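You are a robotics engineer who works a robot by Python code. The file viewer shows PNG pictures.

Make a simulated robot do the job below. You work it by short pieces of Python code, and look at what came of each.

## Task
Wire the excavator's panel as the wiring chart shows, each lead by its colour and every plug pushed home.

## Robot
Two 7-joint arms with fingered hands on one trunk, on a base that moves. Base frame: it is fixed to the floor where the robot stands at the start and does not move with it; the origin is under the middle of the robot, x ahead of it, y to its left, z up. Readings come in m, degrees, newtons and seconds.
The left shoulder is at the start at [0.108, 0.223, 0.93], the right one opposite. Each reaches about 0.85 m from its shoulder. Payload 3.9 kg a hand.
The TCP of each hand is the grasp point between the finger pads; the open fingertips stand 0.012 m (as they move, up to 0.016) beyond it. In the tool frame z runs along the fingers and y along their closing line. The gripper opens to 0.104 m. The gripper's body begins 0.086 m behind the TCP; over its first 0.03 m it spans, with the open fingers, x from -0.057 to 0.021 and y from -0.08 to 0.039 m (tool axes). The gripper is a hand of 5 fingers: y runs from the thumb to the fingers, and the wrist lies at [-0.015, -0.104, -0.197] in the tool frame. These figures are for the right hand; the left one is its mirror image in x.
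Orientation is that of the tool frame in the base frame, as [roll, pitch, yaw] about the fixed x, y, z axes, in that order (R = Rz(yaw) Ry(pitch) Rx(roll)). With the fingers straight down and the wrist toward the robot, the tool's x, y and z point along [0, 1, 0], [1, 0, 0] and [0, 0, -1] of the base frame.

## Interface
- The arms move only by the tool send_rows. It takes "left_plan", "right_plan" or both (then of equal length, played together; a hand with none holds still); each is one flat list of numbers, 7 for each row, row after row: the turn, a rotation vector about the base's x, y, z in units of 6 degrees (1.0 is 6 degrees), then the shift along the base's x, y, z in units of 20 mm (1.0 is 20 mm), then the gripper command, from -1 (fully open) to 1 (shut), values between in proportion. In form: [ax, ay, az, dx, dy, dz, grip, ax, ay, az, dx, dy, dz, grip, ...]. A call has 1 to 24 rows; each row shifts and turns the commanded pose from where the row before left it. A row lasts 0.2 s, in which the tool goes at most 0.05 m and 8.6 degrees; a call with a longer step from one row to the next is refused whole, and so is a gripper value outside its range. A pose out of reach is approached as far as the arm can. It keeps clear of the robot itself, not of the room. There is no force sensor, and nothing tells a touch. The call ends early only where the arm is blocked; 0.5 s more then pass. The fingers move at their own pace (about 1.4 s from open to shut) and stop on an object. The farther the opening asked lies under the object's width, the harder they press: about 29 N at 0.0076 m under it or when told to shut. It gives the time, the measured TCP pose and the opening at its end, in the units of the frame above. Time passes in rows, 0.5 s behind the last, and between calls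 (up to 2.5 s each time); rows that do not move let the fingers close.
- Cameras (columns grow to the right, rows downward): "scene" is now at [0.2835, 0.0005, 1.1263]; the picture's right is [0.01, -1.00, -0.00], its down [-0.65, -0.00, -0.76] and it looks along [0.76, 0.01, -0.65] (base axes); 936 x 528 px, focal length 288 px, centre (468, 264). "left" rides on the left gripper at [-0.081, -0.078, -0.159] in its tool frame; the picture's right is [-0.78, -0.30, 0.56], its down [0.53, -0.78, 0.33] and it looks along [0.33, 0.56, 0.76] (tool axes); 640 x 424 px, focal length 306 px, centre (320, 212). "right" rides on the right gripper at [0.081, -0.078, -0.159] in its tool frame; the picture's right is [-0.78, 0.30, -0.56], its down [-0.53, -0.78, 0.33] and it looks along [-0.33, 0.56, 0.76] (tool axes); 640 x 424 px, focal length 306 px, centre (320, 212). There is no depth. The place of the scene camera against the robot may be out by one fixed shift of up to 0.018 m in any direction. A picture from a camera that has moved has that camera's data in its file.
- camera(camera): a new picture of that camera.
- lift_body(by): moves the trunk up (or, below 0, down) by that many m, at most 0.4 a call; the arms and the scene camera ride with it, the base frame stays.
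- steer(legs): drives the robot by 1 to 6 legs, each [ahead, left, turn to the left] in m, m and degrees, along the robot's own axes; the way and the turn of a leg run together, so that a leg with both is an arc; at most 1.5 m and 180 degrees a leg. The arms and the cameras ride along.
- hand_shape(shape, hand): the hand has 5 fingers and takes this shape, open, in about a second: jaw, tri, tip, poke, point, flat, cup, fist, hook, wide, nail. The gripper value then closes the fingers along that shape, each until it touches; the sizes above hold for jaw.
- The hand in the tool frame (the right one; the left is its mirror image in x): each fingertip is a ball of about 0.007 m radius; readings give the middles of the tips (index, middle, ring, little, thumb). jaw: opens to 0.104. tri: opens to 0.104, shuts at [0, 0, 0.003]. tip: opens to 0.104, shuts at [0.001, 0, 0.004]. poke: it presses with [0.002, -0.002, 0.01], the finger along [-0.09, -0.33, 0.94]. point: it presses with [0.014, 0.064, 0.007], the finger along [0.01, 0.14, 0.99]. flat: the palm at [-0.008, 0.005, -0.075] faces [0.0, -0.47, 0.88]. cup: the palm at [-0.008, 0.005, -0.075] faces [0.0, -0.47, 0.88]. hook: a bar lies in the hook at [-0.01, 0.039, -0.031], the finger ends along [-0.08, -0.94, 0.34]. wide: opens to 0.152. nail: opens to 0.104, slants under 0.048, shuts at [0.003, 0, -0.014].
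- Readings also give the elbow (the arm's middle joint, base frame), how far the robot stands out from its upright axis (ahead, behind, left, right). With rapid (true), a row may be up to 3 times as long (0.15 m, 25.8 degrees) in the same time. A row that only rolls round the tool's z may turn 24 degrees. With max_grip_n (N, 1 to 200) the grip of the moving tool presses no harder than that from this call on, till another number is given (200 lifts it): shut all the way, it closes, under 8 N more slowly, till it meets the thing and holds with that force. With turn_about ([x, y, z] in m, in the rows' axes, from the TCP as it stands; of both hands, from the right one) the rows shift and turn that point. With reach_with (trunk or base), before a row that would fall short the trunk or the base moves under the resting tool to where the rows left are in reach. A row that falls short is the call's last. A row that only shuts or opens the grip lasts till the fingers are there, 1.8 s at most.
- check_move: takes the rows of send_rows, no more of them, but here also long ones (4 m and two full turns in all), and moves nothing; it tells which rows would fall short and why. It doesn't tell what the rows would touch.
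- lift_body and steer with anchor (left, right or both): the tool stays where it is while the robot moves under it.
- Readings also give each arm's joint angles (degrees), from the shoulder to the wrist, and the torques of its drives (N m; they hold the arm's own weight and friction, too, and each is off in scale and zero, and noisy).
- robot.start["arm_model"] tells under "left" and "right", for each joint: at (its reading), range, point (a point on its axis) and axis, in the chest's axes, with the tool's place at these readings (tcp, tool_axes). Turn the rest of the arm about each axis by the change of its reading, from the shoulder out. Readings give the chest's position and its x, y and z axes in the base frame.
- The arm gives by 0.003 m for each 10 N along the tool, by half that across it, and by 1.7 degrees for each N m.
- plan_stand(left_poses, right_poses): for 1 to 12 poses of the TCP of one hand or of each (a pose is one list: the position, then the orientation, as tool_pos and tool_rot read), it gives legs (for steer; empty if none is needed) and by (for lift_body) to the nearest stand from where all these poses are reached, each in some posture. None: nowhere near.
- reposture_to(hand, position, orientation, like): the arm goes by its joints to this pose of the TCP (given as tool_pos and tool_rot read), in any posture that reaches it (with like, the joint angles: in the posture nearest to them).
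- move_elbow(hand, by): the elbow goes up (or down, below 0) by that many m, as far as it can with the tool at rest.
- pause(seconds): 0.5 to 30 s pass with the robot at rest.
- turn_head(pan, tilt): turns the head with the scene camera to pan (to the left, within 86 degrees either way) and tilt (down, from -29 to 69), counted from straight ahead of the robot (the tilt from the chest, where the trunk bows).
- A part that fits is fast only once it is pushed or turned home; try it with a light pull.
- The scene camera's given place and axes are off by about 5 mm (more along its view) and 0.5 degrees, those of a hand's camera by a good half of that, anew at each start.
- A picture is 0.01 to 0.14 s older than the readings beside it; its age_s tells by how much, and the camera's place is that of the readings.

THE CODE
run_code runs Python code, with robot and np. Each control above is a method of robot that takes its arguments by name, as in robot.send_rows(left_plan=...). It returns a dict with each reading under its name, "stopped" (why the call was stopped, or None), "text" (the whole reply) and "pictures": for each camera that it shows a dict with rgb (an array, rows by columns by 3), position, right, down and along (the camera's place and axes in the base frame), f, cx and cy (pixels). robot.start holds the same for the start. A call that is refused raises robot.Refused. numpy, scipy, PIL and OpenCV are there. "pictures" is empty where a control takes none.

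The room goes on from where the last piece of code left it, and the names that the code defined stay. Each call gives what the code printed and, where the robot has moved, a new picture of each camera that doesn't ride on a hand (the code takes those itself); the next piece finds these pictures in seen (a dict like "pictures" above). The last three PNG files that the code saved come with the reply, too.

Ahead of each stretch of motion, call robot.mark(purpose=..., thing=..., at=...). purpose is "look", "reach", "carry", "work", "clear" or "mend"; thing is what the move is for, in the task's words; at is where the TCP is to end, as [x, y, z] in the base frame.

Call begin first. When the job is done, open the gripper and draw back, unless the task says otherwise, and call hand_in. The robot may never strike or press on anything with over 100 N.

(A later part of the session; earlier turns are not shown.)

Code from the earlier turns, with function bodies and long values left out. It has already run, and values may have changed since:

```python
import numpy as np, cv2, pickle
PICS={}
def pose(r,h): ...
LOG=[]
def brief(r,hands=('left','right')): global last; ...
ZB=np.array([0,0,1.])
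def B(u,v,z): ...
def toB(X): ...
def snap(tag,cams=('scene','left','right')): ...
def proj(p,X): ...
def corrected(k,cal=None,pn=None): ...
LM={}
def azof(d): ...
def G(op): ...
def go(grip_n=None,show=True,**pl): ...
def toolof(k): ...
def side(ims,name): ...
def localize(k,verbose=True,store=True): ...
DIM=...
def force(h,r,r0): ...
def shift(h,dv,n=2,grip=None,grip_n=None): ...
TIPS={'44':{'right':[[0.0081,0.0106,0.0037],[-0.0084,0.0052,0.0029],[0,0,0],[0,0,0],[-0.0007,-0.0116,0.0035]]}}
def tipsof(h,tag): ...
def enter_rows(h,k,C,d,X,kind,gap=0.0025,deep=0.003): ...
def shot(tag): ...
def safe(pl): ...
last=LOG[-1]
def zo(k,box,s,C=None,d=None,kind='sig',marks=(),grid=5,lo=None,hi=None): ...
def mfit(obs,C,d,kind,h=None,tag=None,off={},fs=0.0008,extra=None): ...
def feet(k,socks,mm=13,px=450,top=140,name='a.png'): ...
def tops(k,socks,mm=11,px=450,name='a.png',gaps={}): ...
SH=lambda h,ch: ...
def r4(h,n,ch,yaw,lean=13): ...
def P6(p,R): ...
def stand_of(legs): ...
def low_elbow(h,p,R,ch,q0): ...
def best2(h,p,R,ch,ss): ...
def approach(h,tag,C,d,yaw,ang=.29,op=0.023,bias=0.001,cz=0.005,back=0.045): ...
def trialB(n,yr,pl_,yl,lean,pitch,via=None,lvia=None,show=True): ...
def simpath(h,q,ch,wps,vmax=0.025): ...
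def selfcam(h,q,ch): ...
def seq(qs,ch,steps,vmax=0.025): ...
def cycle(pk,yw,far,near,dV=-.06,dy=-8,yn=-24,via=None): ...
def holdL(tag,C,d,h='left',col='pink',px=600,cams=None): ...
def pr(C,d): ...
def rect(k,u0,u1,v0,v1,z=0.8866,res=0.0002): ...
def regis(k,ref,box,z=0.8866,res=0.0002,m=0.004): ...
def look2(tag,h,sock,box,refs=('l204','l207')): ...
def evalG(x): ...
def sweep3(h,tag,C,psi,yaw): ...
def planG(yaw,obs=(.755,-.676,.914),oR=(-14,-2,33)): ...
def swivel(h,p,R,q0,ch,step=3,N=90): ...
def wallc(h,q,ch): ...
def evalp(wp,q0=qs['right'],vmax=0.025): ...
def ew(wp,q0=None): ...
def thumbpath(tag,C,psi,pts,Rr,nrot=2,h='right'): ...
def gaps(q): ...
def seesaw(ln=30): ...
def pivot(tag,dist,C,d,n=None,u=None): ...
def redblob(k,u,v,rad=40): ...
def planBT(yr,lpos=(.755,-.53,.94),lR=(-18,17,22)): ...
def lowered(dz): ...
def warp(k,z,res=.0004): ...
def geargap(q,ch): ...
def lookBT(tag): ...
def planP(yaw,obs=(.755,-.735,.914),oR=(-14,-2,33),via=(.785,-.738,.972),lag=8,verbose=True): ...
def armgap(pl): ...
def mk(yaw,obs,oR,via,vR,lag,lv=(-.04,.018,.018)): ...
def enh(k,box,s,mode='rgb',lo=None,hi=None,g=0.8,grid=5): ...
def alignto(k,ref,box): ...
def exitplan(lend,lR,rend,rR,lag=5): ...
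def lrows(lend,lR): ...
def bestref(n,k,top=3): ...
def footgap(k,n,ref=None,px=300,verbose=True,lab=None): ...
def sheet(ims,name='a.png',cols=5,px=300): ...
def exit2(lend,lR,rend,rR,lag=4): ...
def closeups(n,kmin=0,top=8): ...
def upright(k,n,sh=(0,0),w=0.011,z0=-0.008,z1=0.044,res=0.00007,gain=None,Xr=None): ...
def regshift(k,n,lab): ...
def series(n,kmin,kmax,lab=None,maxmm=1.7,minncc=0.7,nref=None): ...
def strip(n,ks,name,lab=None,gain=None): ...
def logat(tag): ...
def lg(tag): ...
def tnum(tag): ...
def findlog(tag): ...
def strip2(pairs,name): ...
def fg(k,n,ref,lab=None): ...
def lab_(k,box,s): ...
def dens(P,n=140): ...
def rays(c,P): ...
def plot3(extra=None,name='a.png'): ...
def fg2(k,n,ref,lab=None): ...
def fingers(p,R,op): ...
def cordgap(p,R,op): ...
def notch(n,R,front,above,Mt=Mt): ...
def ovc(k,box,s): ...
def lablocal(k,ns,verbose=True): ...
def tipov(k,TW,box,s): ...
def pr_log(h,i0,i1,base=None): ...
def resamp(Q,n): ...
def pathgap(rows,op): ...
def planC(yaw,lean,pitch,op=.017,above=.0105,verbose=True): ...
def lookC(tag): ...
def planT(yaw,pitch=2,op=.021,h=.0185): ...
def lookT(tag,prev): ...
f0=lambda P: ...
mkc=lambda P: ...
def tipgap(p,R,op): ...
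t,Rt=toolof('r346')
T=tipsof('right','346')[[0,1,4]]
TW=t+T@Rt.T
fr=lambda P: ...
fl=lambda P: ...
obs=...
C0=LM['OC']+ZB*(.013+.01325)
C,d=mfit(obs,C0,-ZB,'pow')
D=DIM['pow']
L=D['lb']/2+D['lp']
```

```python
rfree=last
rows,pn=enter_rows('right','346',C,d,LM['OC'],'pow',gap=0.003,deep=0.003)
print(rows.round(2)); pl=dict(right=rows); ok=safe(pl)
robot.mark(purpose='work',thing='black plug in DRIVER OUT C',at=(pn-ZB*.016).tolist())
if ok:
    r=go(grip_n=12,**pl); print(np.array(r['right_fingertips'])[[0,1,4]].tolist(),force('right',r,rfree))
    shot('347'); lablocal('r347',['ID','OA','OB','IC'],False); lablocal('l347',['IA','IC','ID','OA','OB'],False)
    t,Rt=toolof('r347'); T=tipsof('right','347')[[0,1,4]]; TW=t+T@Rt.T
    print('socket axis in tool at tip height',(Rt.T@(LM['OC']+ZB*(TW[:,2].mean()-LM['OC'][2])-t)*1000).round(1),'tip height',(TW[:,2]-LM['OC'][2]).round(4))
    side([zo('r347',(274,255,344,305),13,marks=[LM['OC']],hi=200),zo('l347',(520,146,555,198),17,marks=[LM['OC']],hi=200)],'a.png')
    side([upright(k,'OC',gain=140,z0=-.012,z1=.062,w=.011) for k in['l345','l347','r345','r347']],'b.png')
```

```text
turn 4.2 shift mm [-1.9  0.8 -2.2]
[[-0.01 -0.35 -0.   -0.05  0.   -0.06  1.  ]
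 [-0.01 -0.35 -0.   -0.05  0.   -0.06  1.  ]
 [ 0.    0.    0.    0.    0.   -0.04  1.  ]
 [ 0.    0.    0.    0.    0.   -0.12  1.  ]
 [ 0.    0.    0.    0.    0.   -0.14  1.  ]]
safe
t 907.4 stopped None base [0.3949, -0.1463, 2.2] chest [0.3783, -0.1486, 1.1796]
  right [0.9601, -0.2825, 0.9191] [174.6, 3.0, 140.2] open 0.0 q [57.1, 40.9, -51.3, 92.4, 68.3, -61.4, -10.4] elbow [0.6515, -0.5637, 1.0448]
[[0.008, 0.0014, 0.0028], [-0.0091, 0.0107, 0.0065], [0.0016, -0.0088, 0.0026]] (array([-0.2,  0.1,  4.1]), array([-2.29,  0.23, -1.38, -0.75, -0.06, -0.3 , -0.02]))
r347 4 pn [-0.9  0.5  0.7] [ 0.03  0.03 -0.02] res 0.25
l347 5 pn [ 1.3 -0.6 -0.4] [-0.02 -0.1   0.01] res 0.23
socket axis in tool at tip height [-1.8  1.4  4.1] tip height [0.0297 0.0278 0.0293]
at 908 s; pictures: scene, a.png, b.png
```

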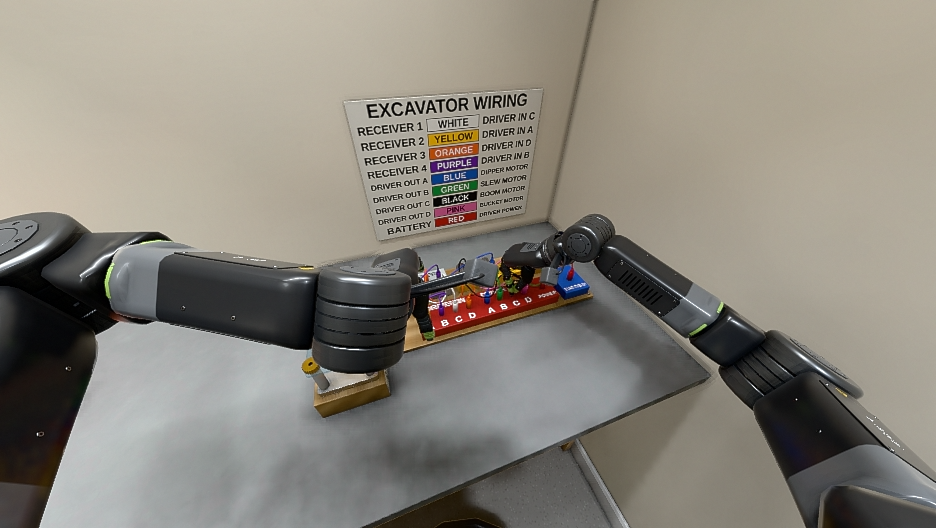

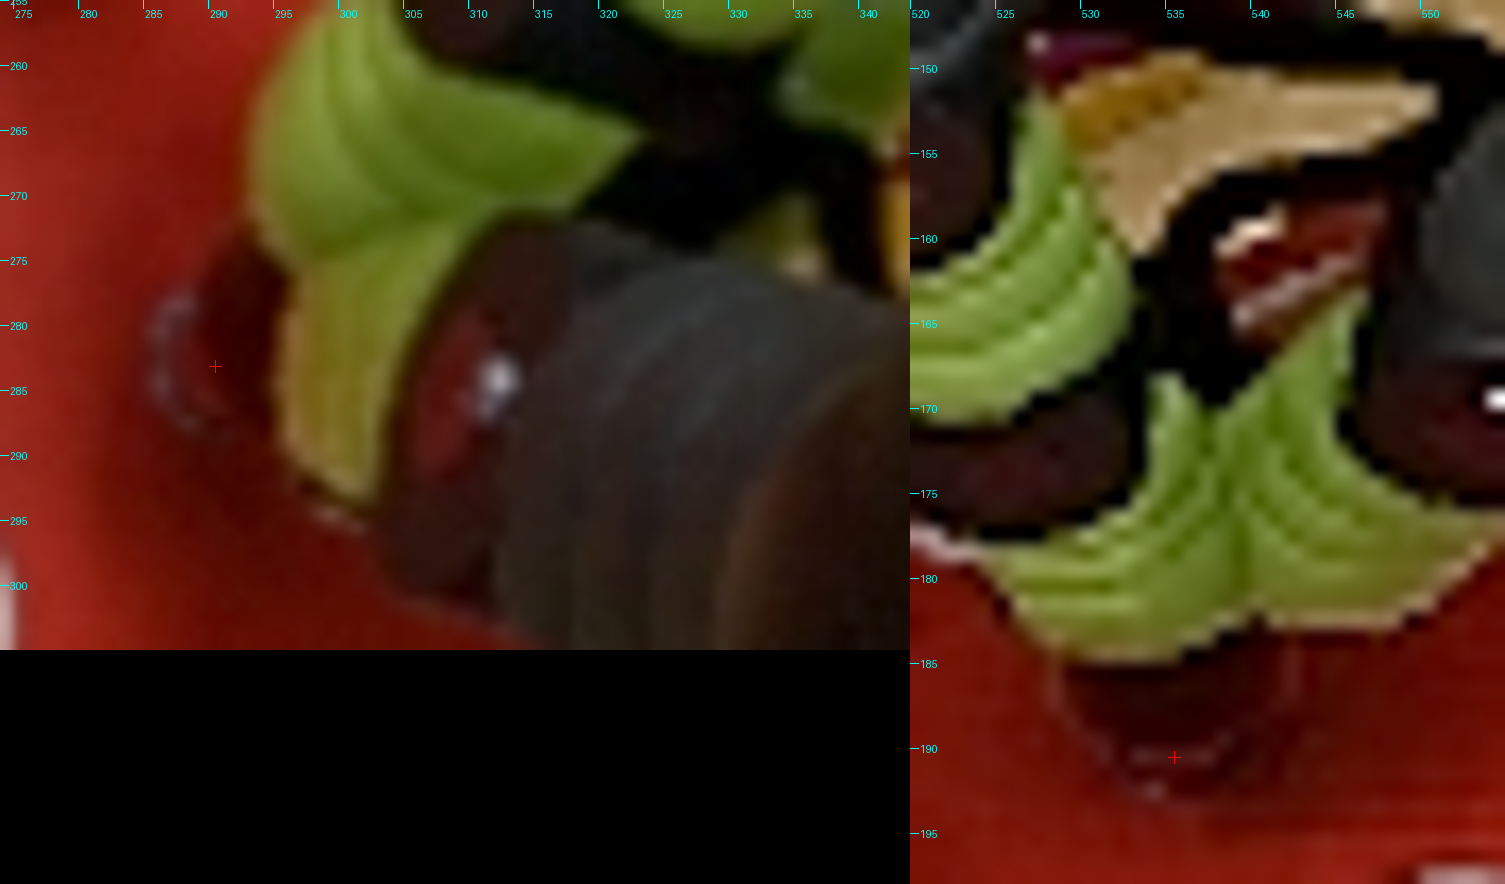

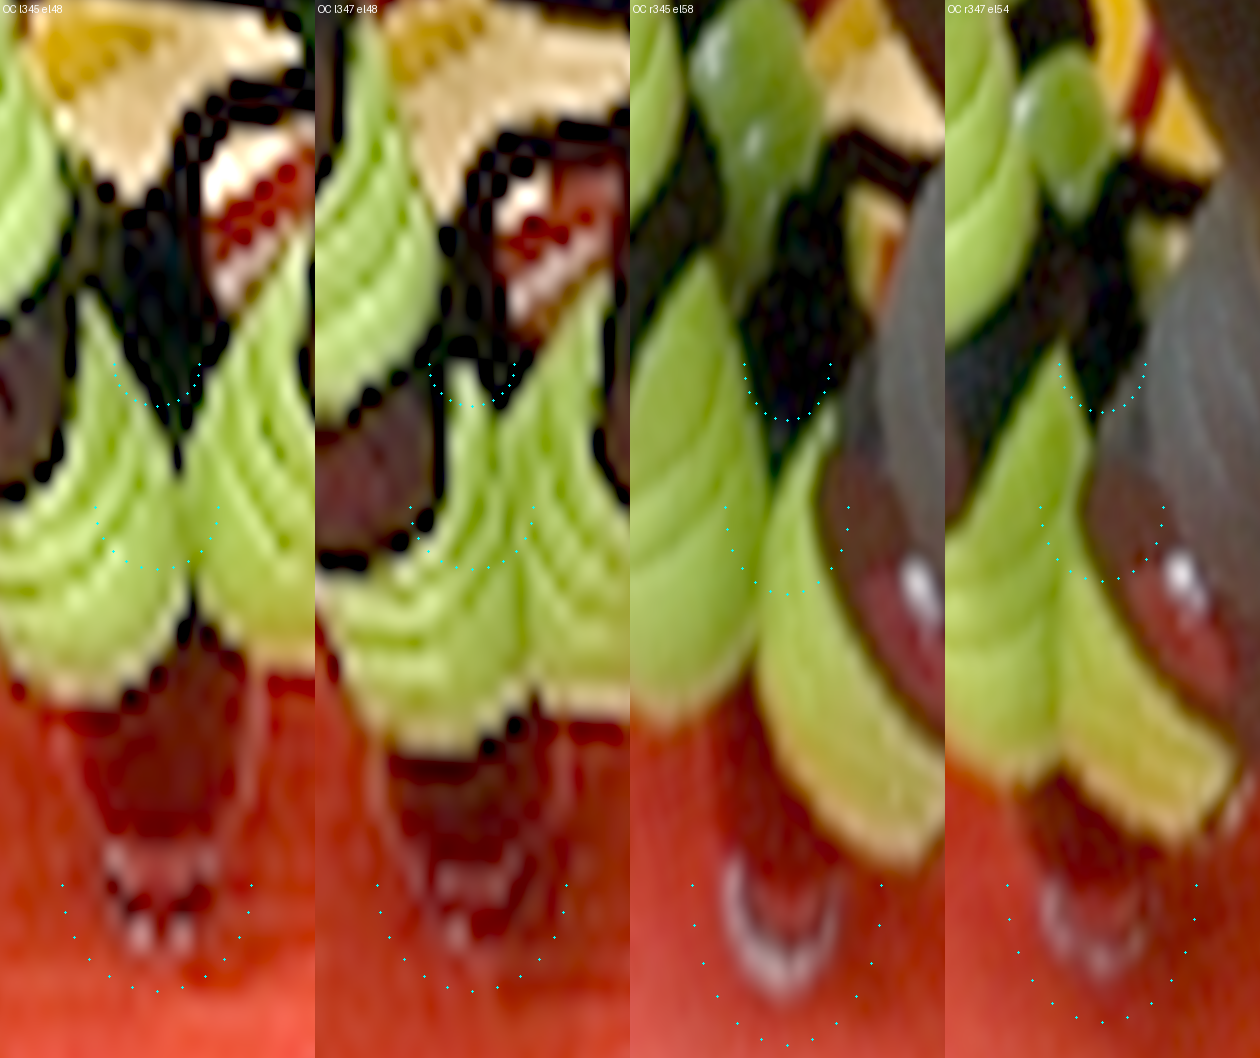

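```python
for k in ['s346','r346','s347','l347','r347']:
    st=PICS[k]['state']; print(k,st.get('t'),list(st.keys())[:40] if k=='s346' else '',st.get('right_fingertips'))
shot('348')
st=PICS['r348']['state']; print(st.get('t'),st.get('right_fingertips'),st.get('right_opening'))
side([enh('r346',(270,220,360,310),6,g=.5),enh('r347',(270,220,360,310),6,g=.5),enh('r348',(270,220,360,310),6,g=.5)],'a.png')
side([enh('l346',(500,130,570,200),7,g=.5),enh('l347',(500,130,570,200),7,g=.5),enh('l348',(500,130,570,200),7,g=.5)],'b.png')
```

```text
s346 None ['stopped', 'taken'] None
r346 None  None
s347 None  None
l347 None  None
r347 None  None
None None None
at 911 s; pictures: a.png, b.png
```

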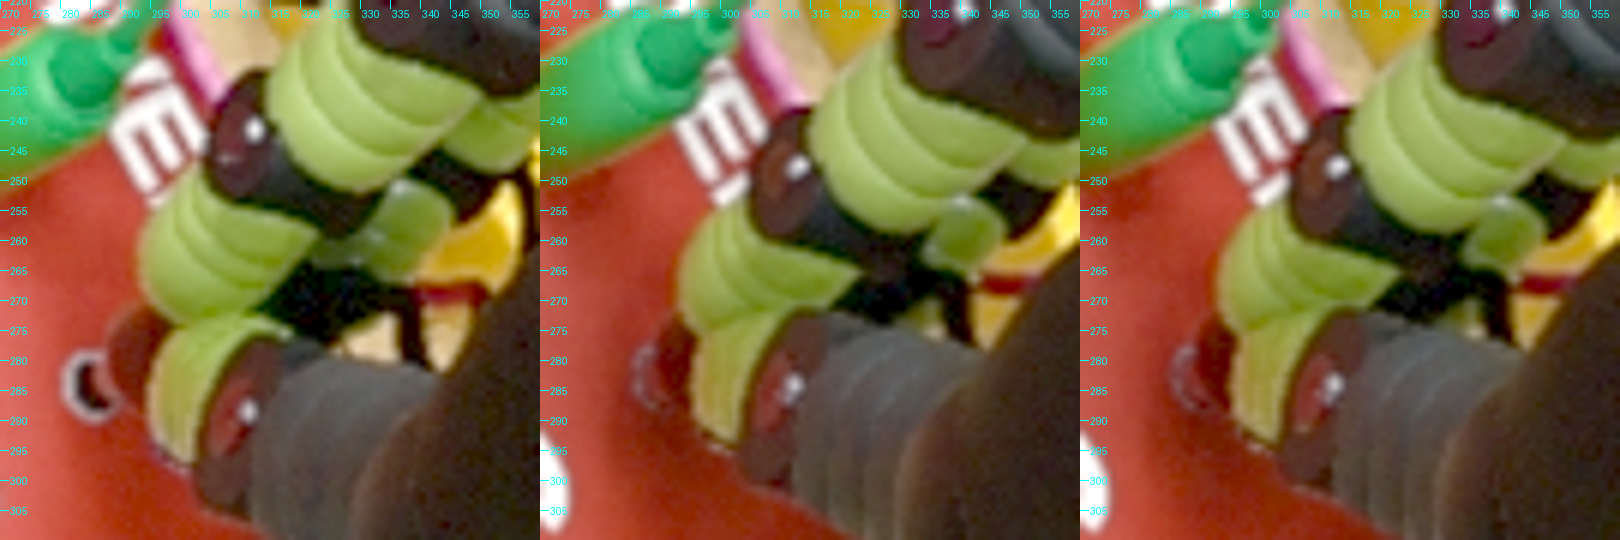

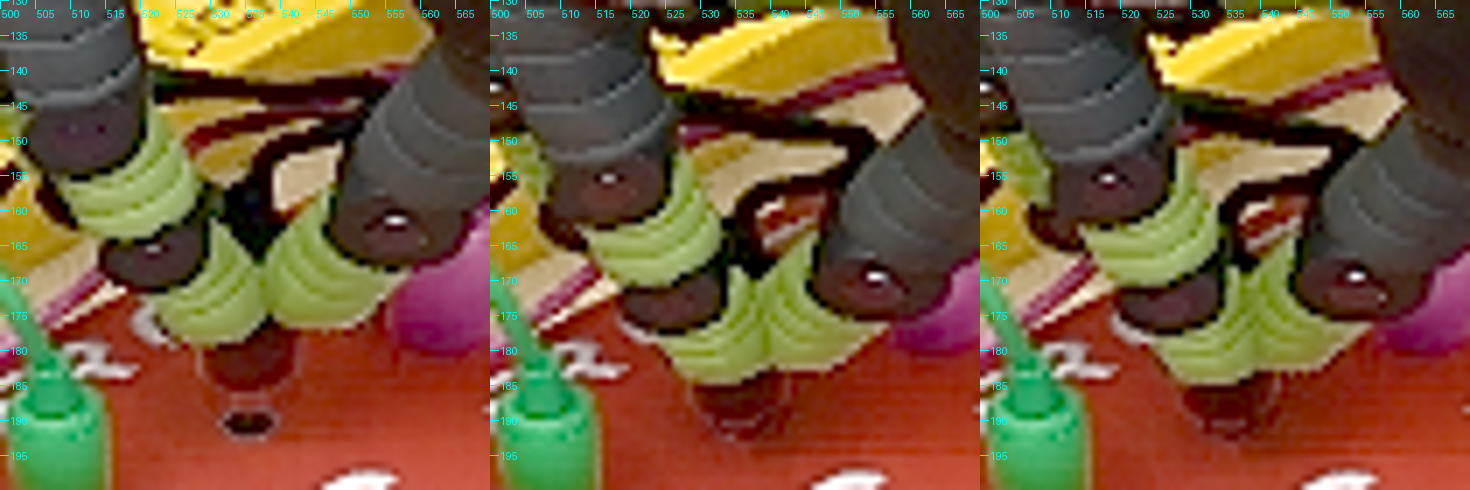

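```python
r=robot.pause(seconds=0.5); brief(r,('right',)); print(np.array(r['right_fingertips'])[[0,1,4]].tolist(),force('right',r,rfree))
TIPS['348']={hh:last[hh+'_fingertips'] for hh in('left','right')}
lablocal('r348',['ID','OA','OB','IC'],False); lablocal('l348',['IA','IC','ID','OA','OB'],False)
t,Rt=toolof('r348'); T=tipsof('right','348')[[0,1,4]]; TW=t+T@Rt.T
print('socket axis in tool at tip height',(Rt.T@(LM['OC']+ZB*(TW[:,2].mean()-LM['OC'][2])-t)*1000).round(1),'tip height',(TW[:,2]-LM['OC'][2]).round(4))
Cg=LM['OC']+ZB*(.0063+.01325)
side([zo('r348',(274,250,350,305),11,Cg,-ZB,'pow',marks=list(TW),hi=140),zo('l348',(520,146,555,198),17,Cg,-ZB,'pow',marks=list(TW),hi=140)],'a.png')
side([enh('r348',(274,250,350,305),11,g=.4,hi=180),enh('l348',(520,146,555,198),17,g=.4,hi=180)],'b.png')
```

```text
t 913.3 stopped None base [0.3949, -0.1463, 2.2] chest [0.3783, -0.1485, 1.1796]
  right [0.9599, -0.2824, 0.9189] [174.6, 3.0, 140.2] open 0.0 q [57.1, 40.9, -51.3, 92.4, 68.3, -61.4, -10.4] elbow [0.6515, -0.5637, 1.0448]
[[0.0073, 0.0001, 0.0031], [-0.0103, 0.0094, 0.0062], [0.0019, -0.0068, 0.0026]] (array([0.8, 0.5, 3.5]), array([-2.33,  0.65, -1.24, -0.6 , -0.06, -0.26,  0.  ]))
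r348 4 pn [-0.9  0.5  0.8] [ 0.03  0.03 -0.01] res 0.26
l348 5 pn [ 1.3 -0.6 -0.4] [-0.02 -0.1   0.01] res 0.23
socket axis in tool at tip height [-1.7  1.3  4.1] tip height [0.0294 0.0281 0.0295]
at 913 s; pictures: scene, a.png, b.png
```

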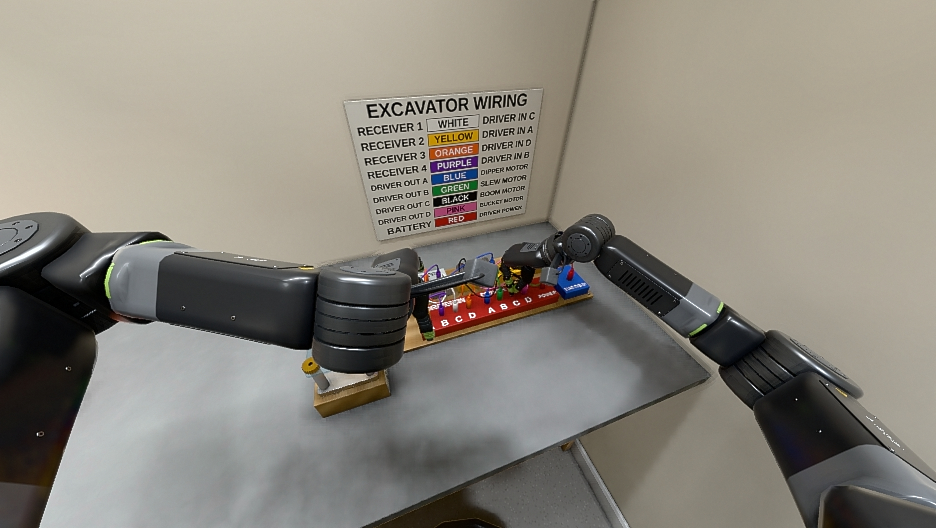

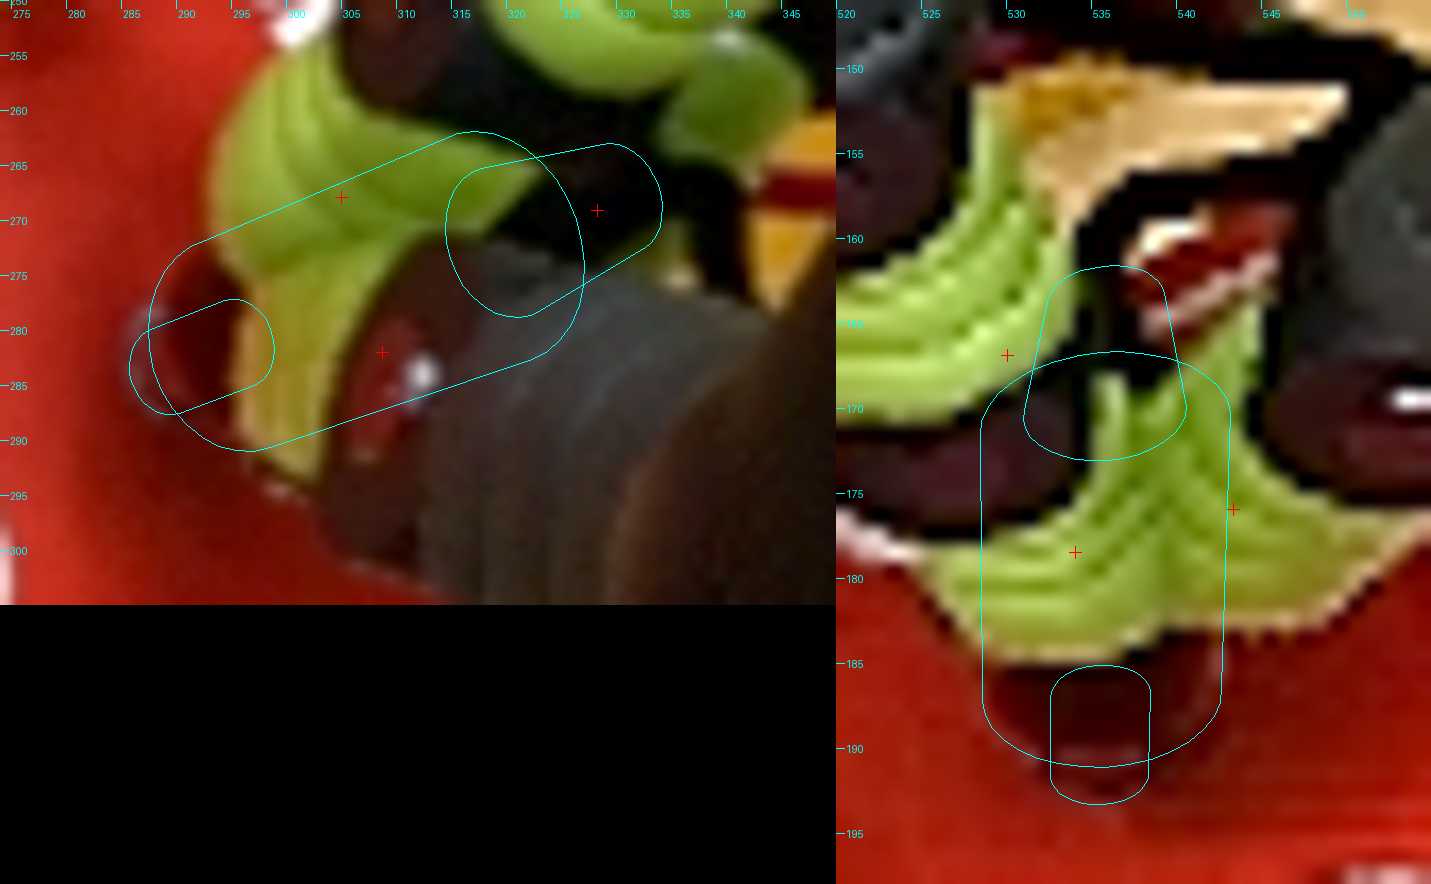

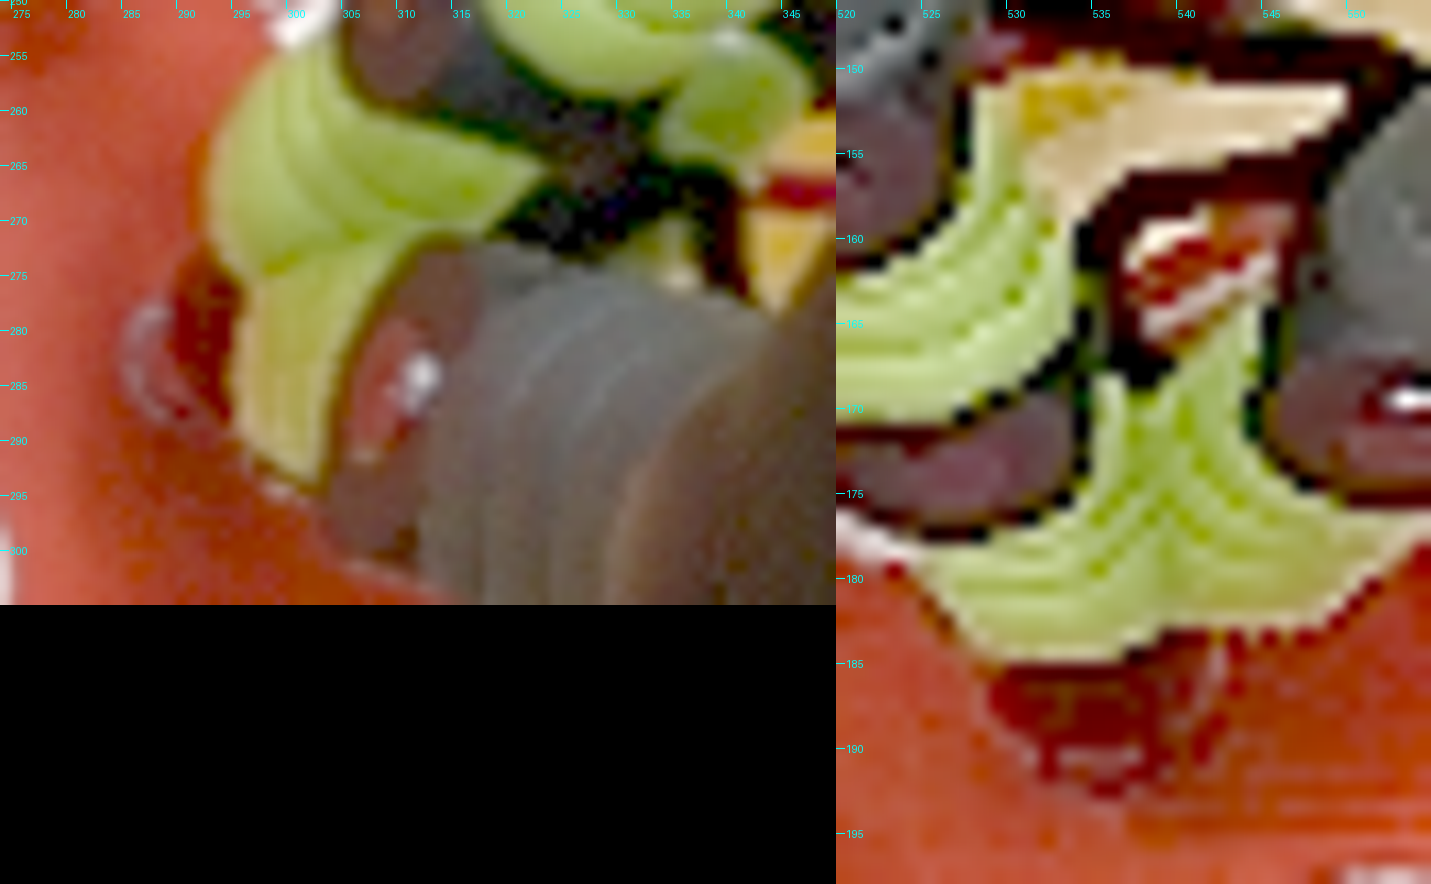

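```python
robot.mark(purpose='work',thing='black plug in DRIVER OUT C',at=(pose(last,'right')[0]-ZB*.010).tolist())
dv=B(.0013,-.0005,-.0135)
rows=np.zeros((3,7)); rows[:,3:6]=np.outer([.35,.4,.25],dv/.02); rows[:,6]=1
r0=last; r=go(grip_n=10,right=rows); F=force('right',r,rfree)[0]
print('moved',(toB(pose(r,'right')[0]-pose(r0,'right')[0])*1000).round(1),'F',F,np.array(r['right_fingertips'])[[0,1,4]].tolist())
snap('349',('left','right')); TIPS['349']={hh:last[hh+'_fingertips'] for hh in('left','right')}
for c in 'lr': localize(c+'349',verbose=False)
lablocal('r349',['ID','OA','OB','IC'],False); lablocal('l349',['IA','IC','ID','OA','OB'],False)
for c in 'rl': footgap(c+'349','OC',lab=(-0.036,-0.014),ref={'r':'r199','l':'l79'}[c])
t,Rt=toolof('r349'); T=tipsof('right','349')[[0,1,4]]; TW=t+T@Rt.T
print('socket axis in tool at tip height',(Rt.T@(LM['OC']+ZB*(TW[:,2].mean()-LM['OC'][2])-t)*1000).round(1),'tip height',(TW[:,2]-LM['OC'][2]).round(4))
Cg=LM['OC']+ZB*(.01325)
side([zo('r349',(274,250,350,305),11,Cg,-ZB,'pow',marks=list(TW),hi=140),zo('l349',(520,150,555,202),17,Cg,-ZB,'pow',marks=list(TW),hi=140)],'a.png')
side([upright(k,'OC',gain=140,z0=-.012,z1=.052,w=.011) for k in['l342','l348','l349','r348','r349']],'b.png')
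```

```text
t 914.7 stopped None base [0.3948, -0.1463, 2.2] chest [0.3781, -0.1495, 1.1812]
  right [0.9613, -0.2817, 0.91] [174.4, 3.1, 140.3] open 0.0 q [56.1, 40.6, -51.5, 91.6, 68.0, -60.0, -11.3] elbow [0.6477, -0.5646, 1.0378]
moved [ 1.5  0.2 -8.9] F [1.  0.6 7.7] [[0.0079, -0.0016, 0.0027], [-0.0086, 0.0089, 0.0066], [0.0025, -0.0065, 0.002]]
r349 4 pn [-1.  -0.7  0.4] [ 0.01  0.04 -0.1 ] res 0.3
l349 5 pn [ 0.3 -0.2 -1.2] [-0.02  0.03  0.05] res 0.15
OC r349 ref r199 ncc 0.98 shift [-0.125 -0.625] gap mm 3.9 mm/px 1.1
OC l349 ref l79 ncc 0.98 shift [ 0.    -0.125] gap mm 5.4 mm/px 2.1
socket axis in tool at tip height [-0.9  0.5  3.9] tip height [0.0194 0.0175 0.0199]
at 915 s; pictures: scene, a.png, b.png
```

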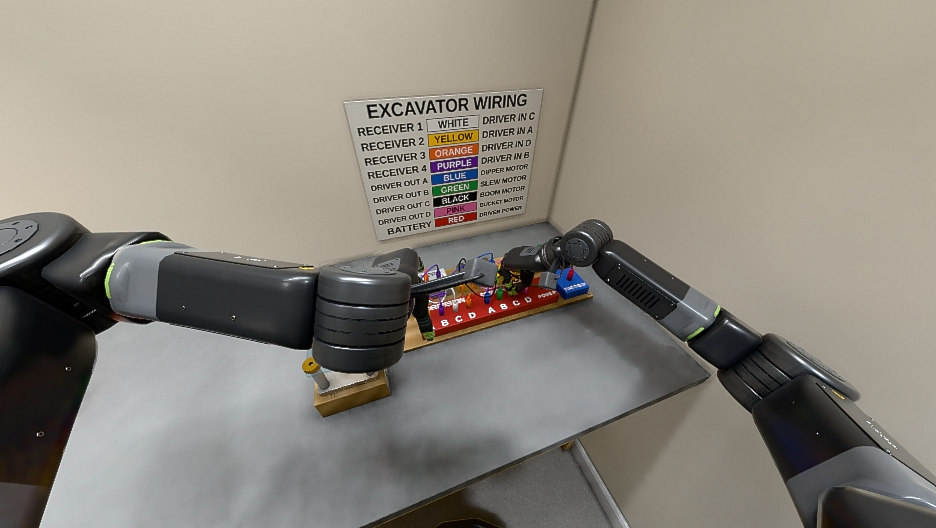

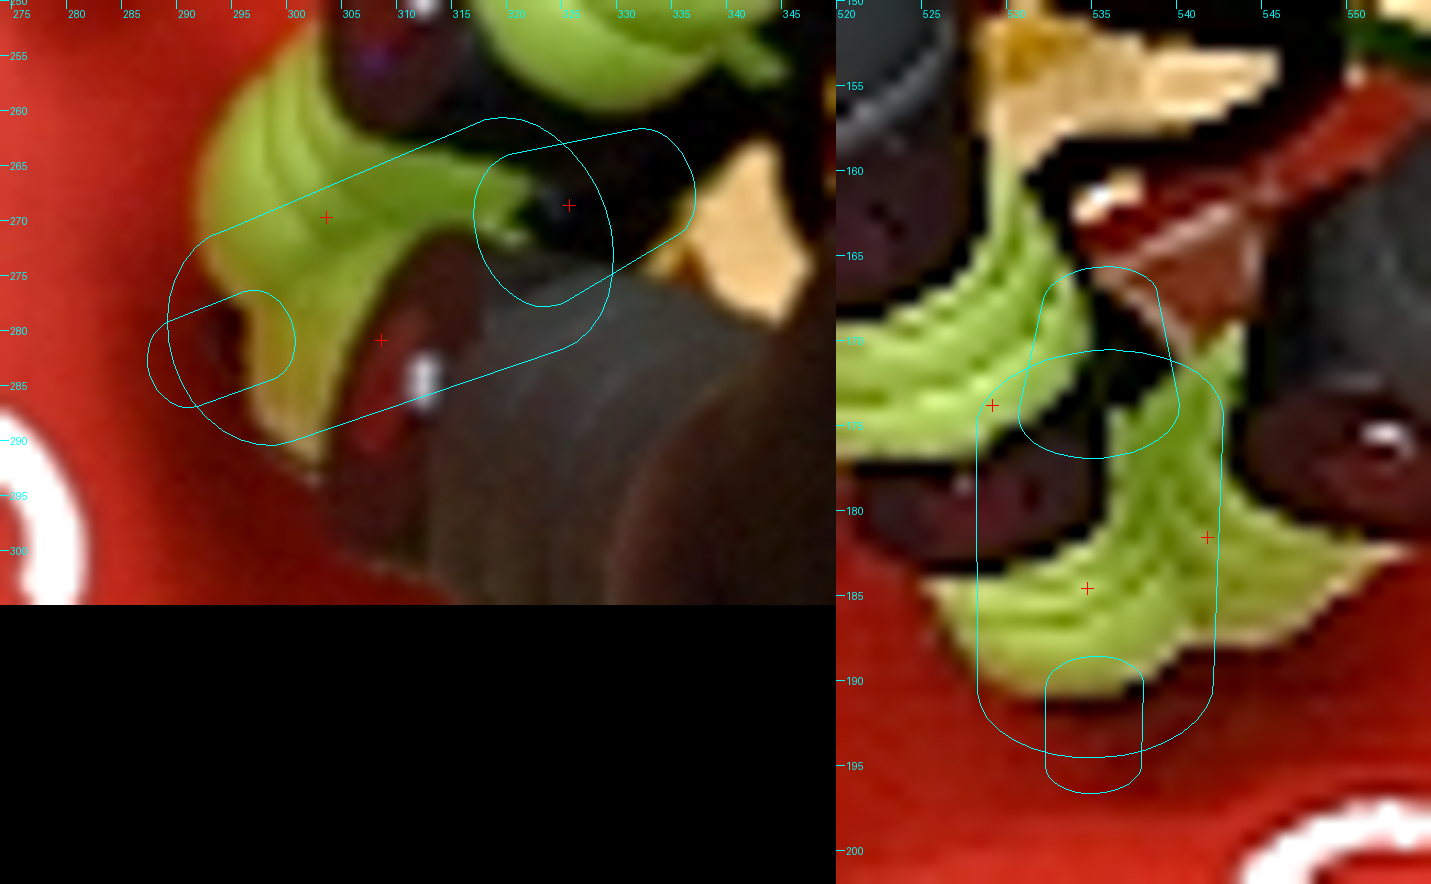

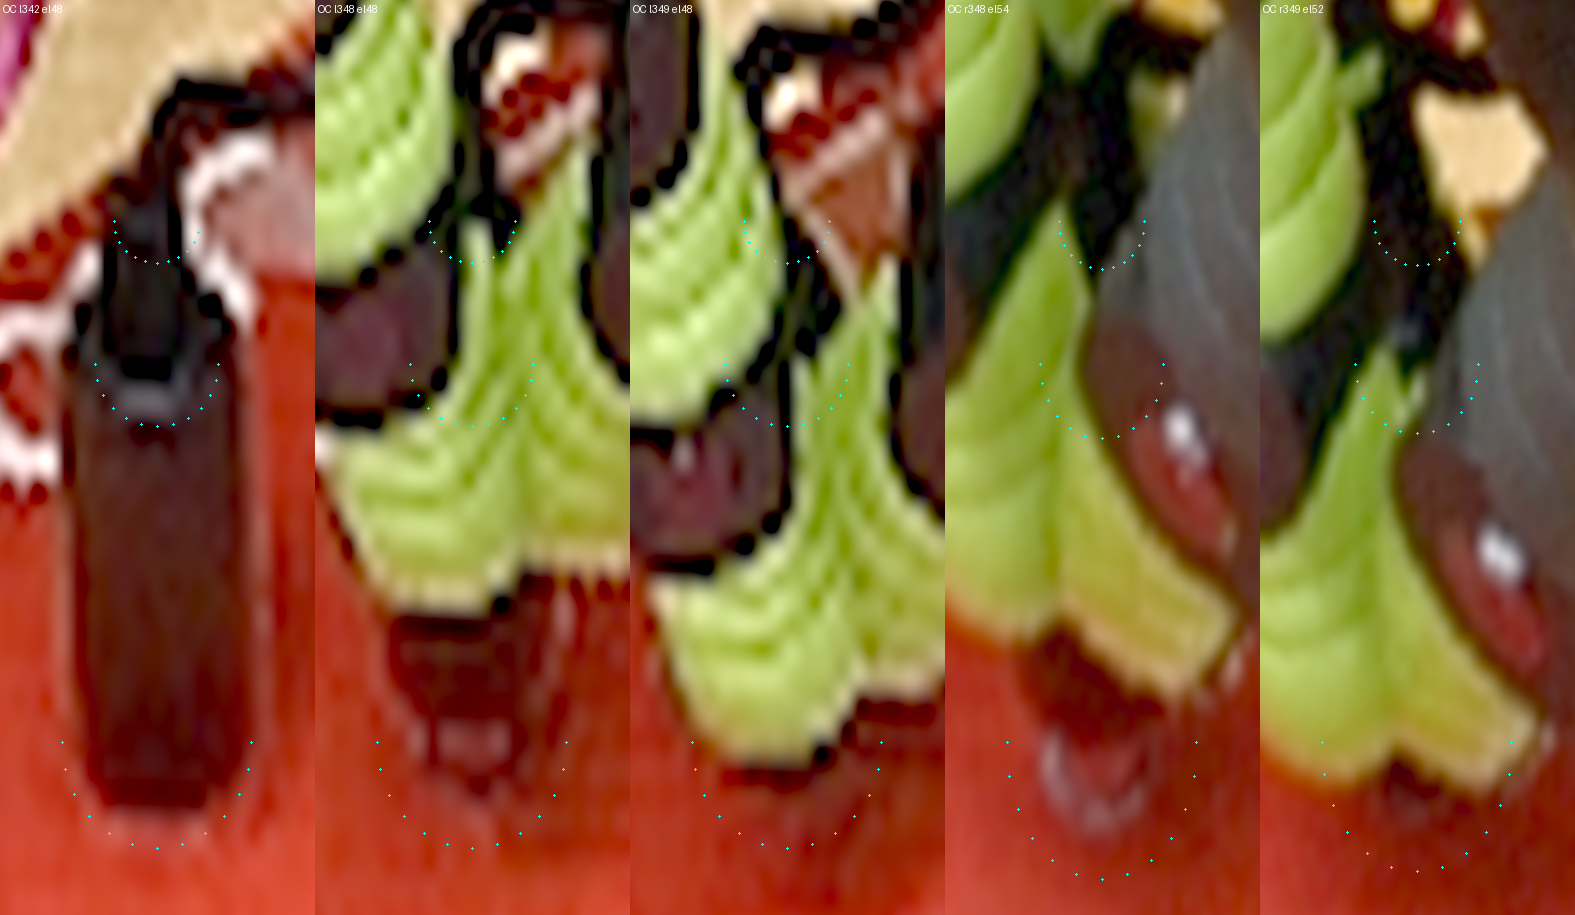

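```python
robot.mark(purpose='mend',thing='black plug in DRIVER OUT C',at=(pose(last,'right')[0]+B(-.001,0,0)).tolist())
rows=np.zeros((3,7)); rows[0,3:6]=B(-.0008,0,.0015)/.02; rows[1,3:6]=B(-.0004,0,.001)/.02; rows[:,6]=[G(.008),G(.021),G(.021)]
r=go(right=rows); print(np.array(r['right_fingertips'])[[0,1,4]].tolist(),force('right',r,rfree))
lookC('350')
t,Rt=toolof('r350'); T=tipsof('right','350')[[0,1,4]]; TW=t+T@Rt.T
print('socket axis in tool at tip height',(Rt.T@(LM['OC']+ZB*(TW[:,2].mean()-LM['OC'][2])-t)*1000).round(1),'tip height',(TW[:,2]-LM['OC'][2]).round(4))
side([tipov('r350',TW,(250,200,370,320),7),tipov('l350',TW,(485,130,585,230),8)],'a.png')
side([upright(k,'OC',gain=140,z0=-.012,z1=.052,w=.011) for k in['l342','l350','r342','r350']],'b.png')
```

```text
t 916.5 stopped None base [0.3949, -0.1463, 2.2] chest [0.3784, -0.1489, 1.1812]
  right [0.9612, -0.283, 0.9068] [174.6, 3.0, 140.4] open 0.0226 q [56.0, 40.7, -51.5, 91.8, 67.9, -60.2, -11.2] elbow [0.6489, -0.563, 1.0383]
[[0.009, 0.0204, 0.0031], [-0.0088, 0.019, 0.0037], [0.0001, -0.0188, 0.0026]] (array([1.9, 1.4, 0.5]), array([-1.19,  1.24,  0.  , -0.02, -0.24,  0.17,  0.06]))
r350 4 pn [-0.6  0.1 -0.4] [-0.03  0.03  0.01] res 0.21
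l350 5 pn [-0.5  0.4 -1. ] [-0.01  0.09  0.05] res 0.25
OC r350 ref r199 ncc 0.98 shift [-0.25  -0.625] gap mm 4.8 mm/px 1.1
OC l350 ref l79 ncc 0.98 shift [ 0.    -0.125] gap mm 4.1 mm/px 2.1
tips - shoulder centre [[10.0, 19.0, -7.0], [18.6, 3.3, -6.9], [-17.9, -9.9, -9.8]]
socket axis in tool at tip height [-1.4  1.6  2.7] tip height [0.0195 0.0196 0.0167]
at 917 s; pictures: scene, a.png, b.png
```

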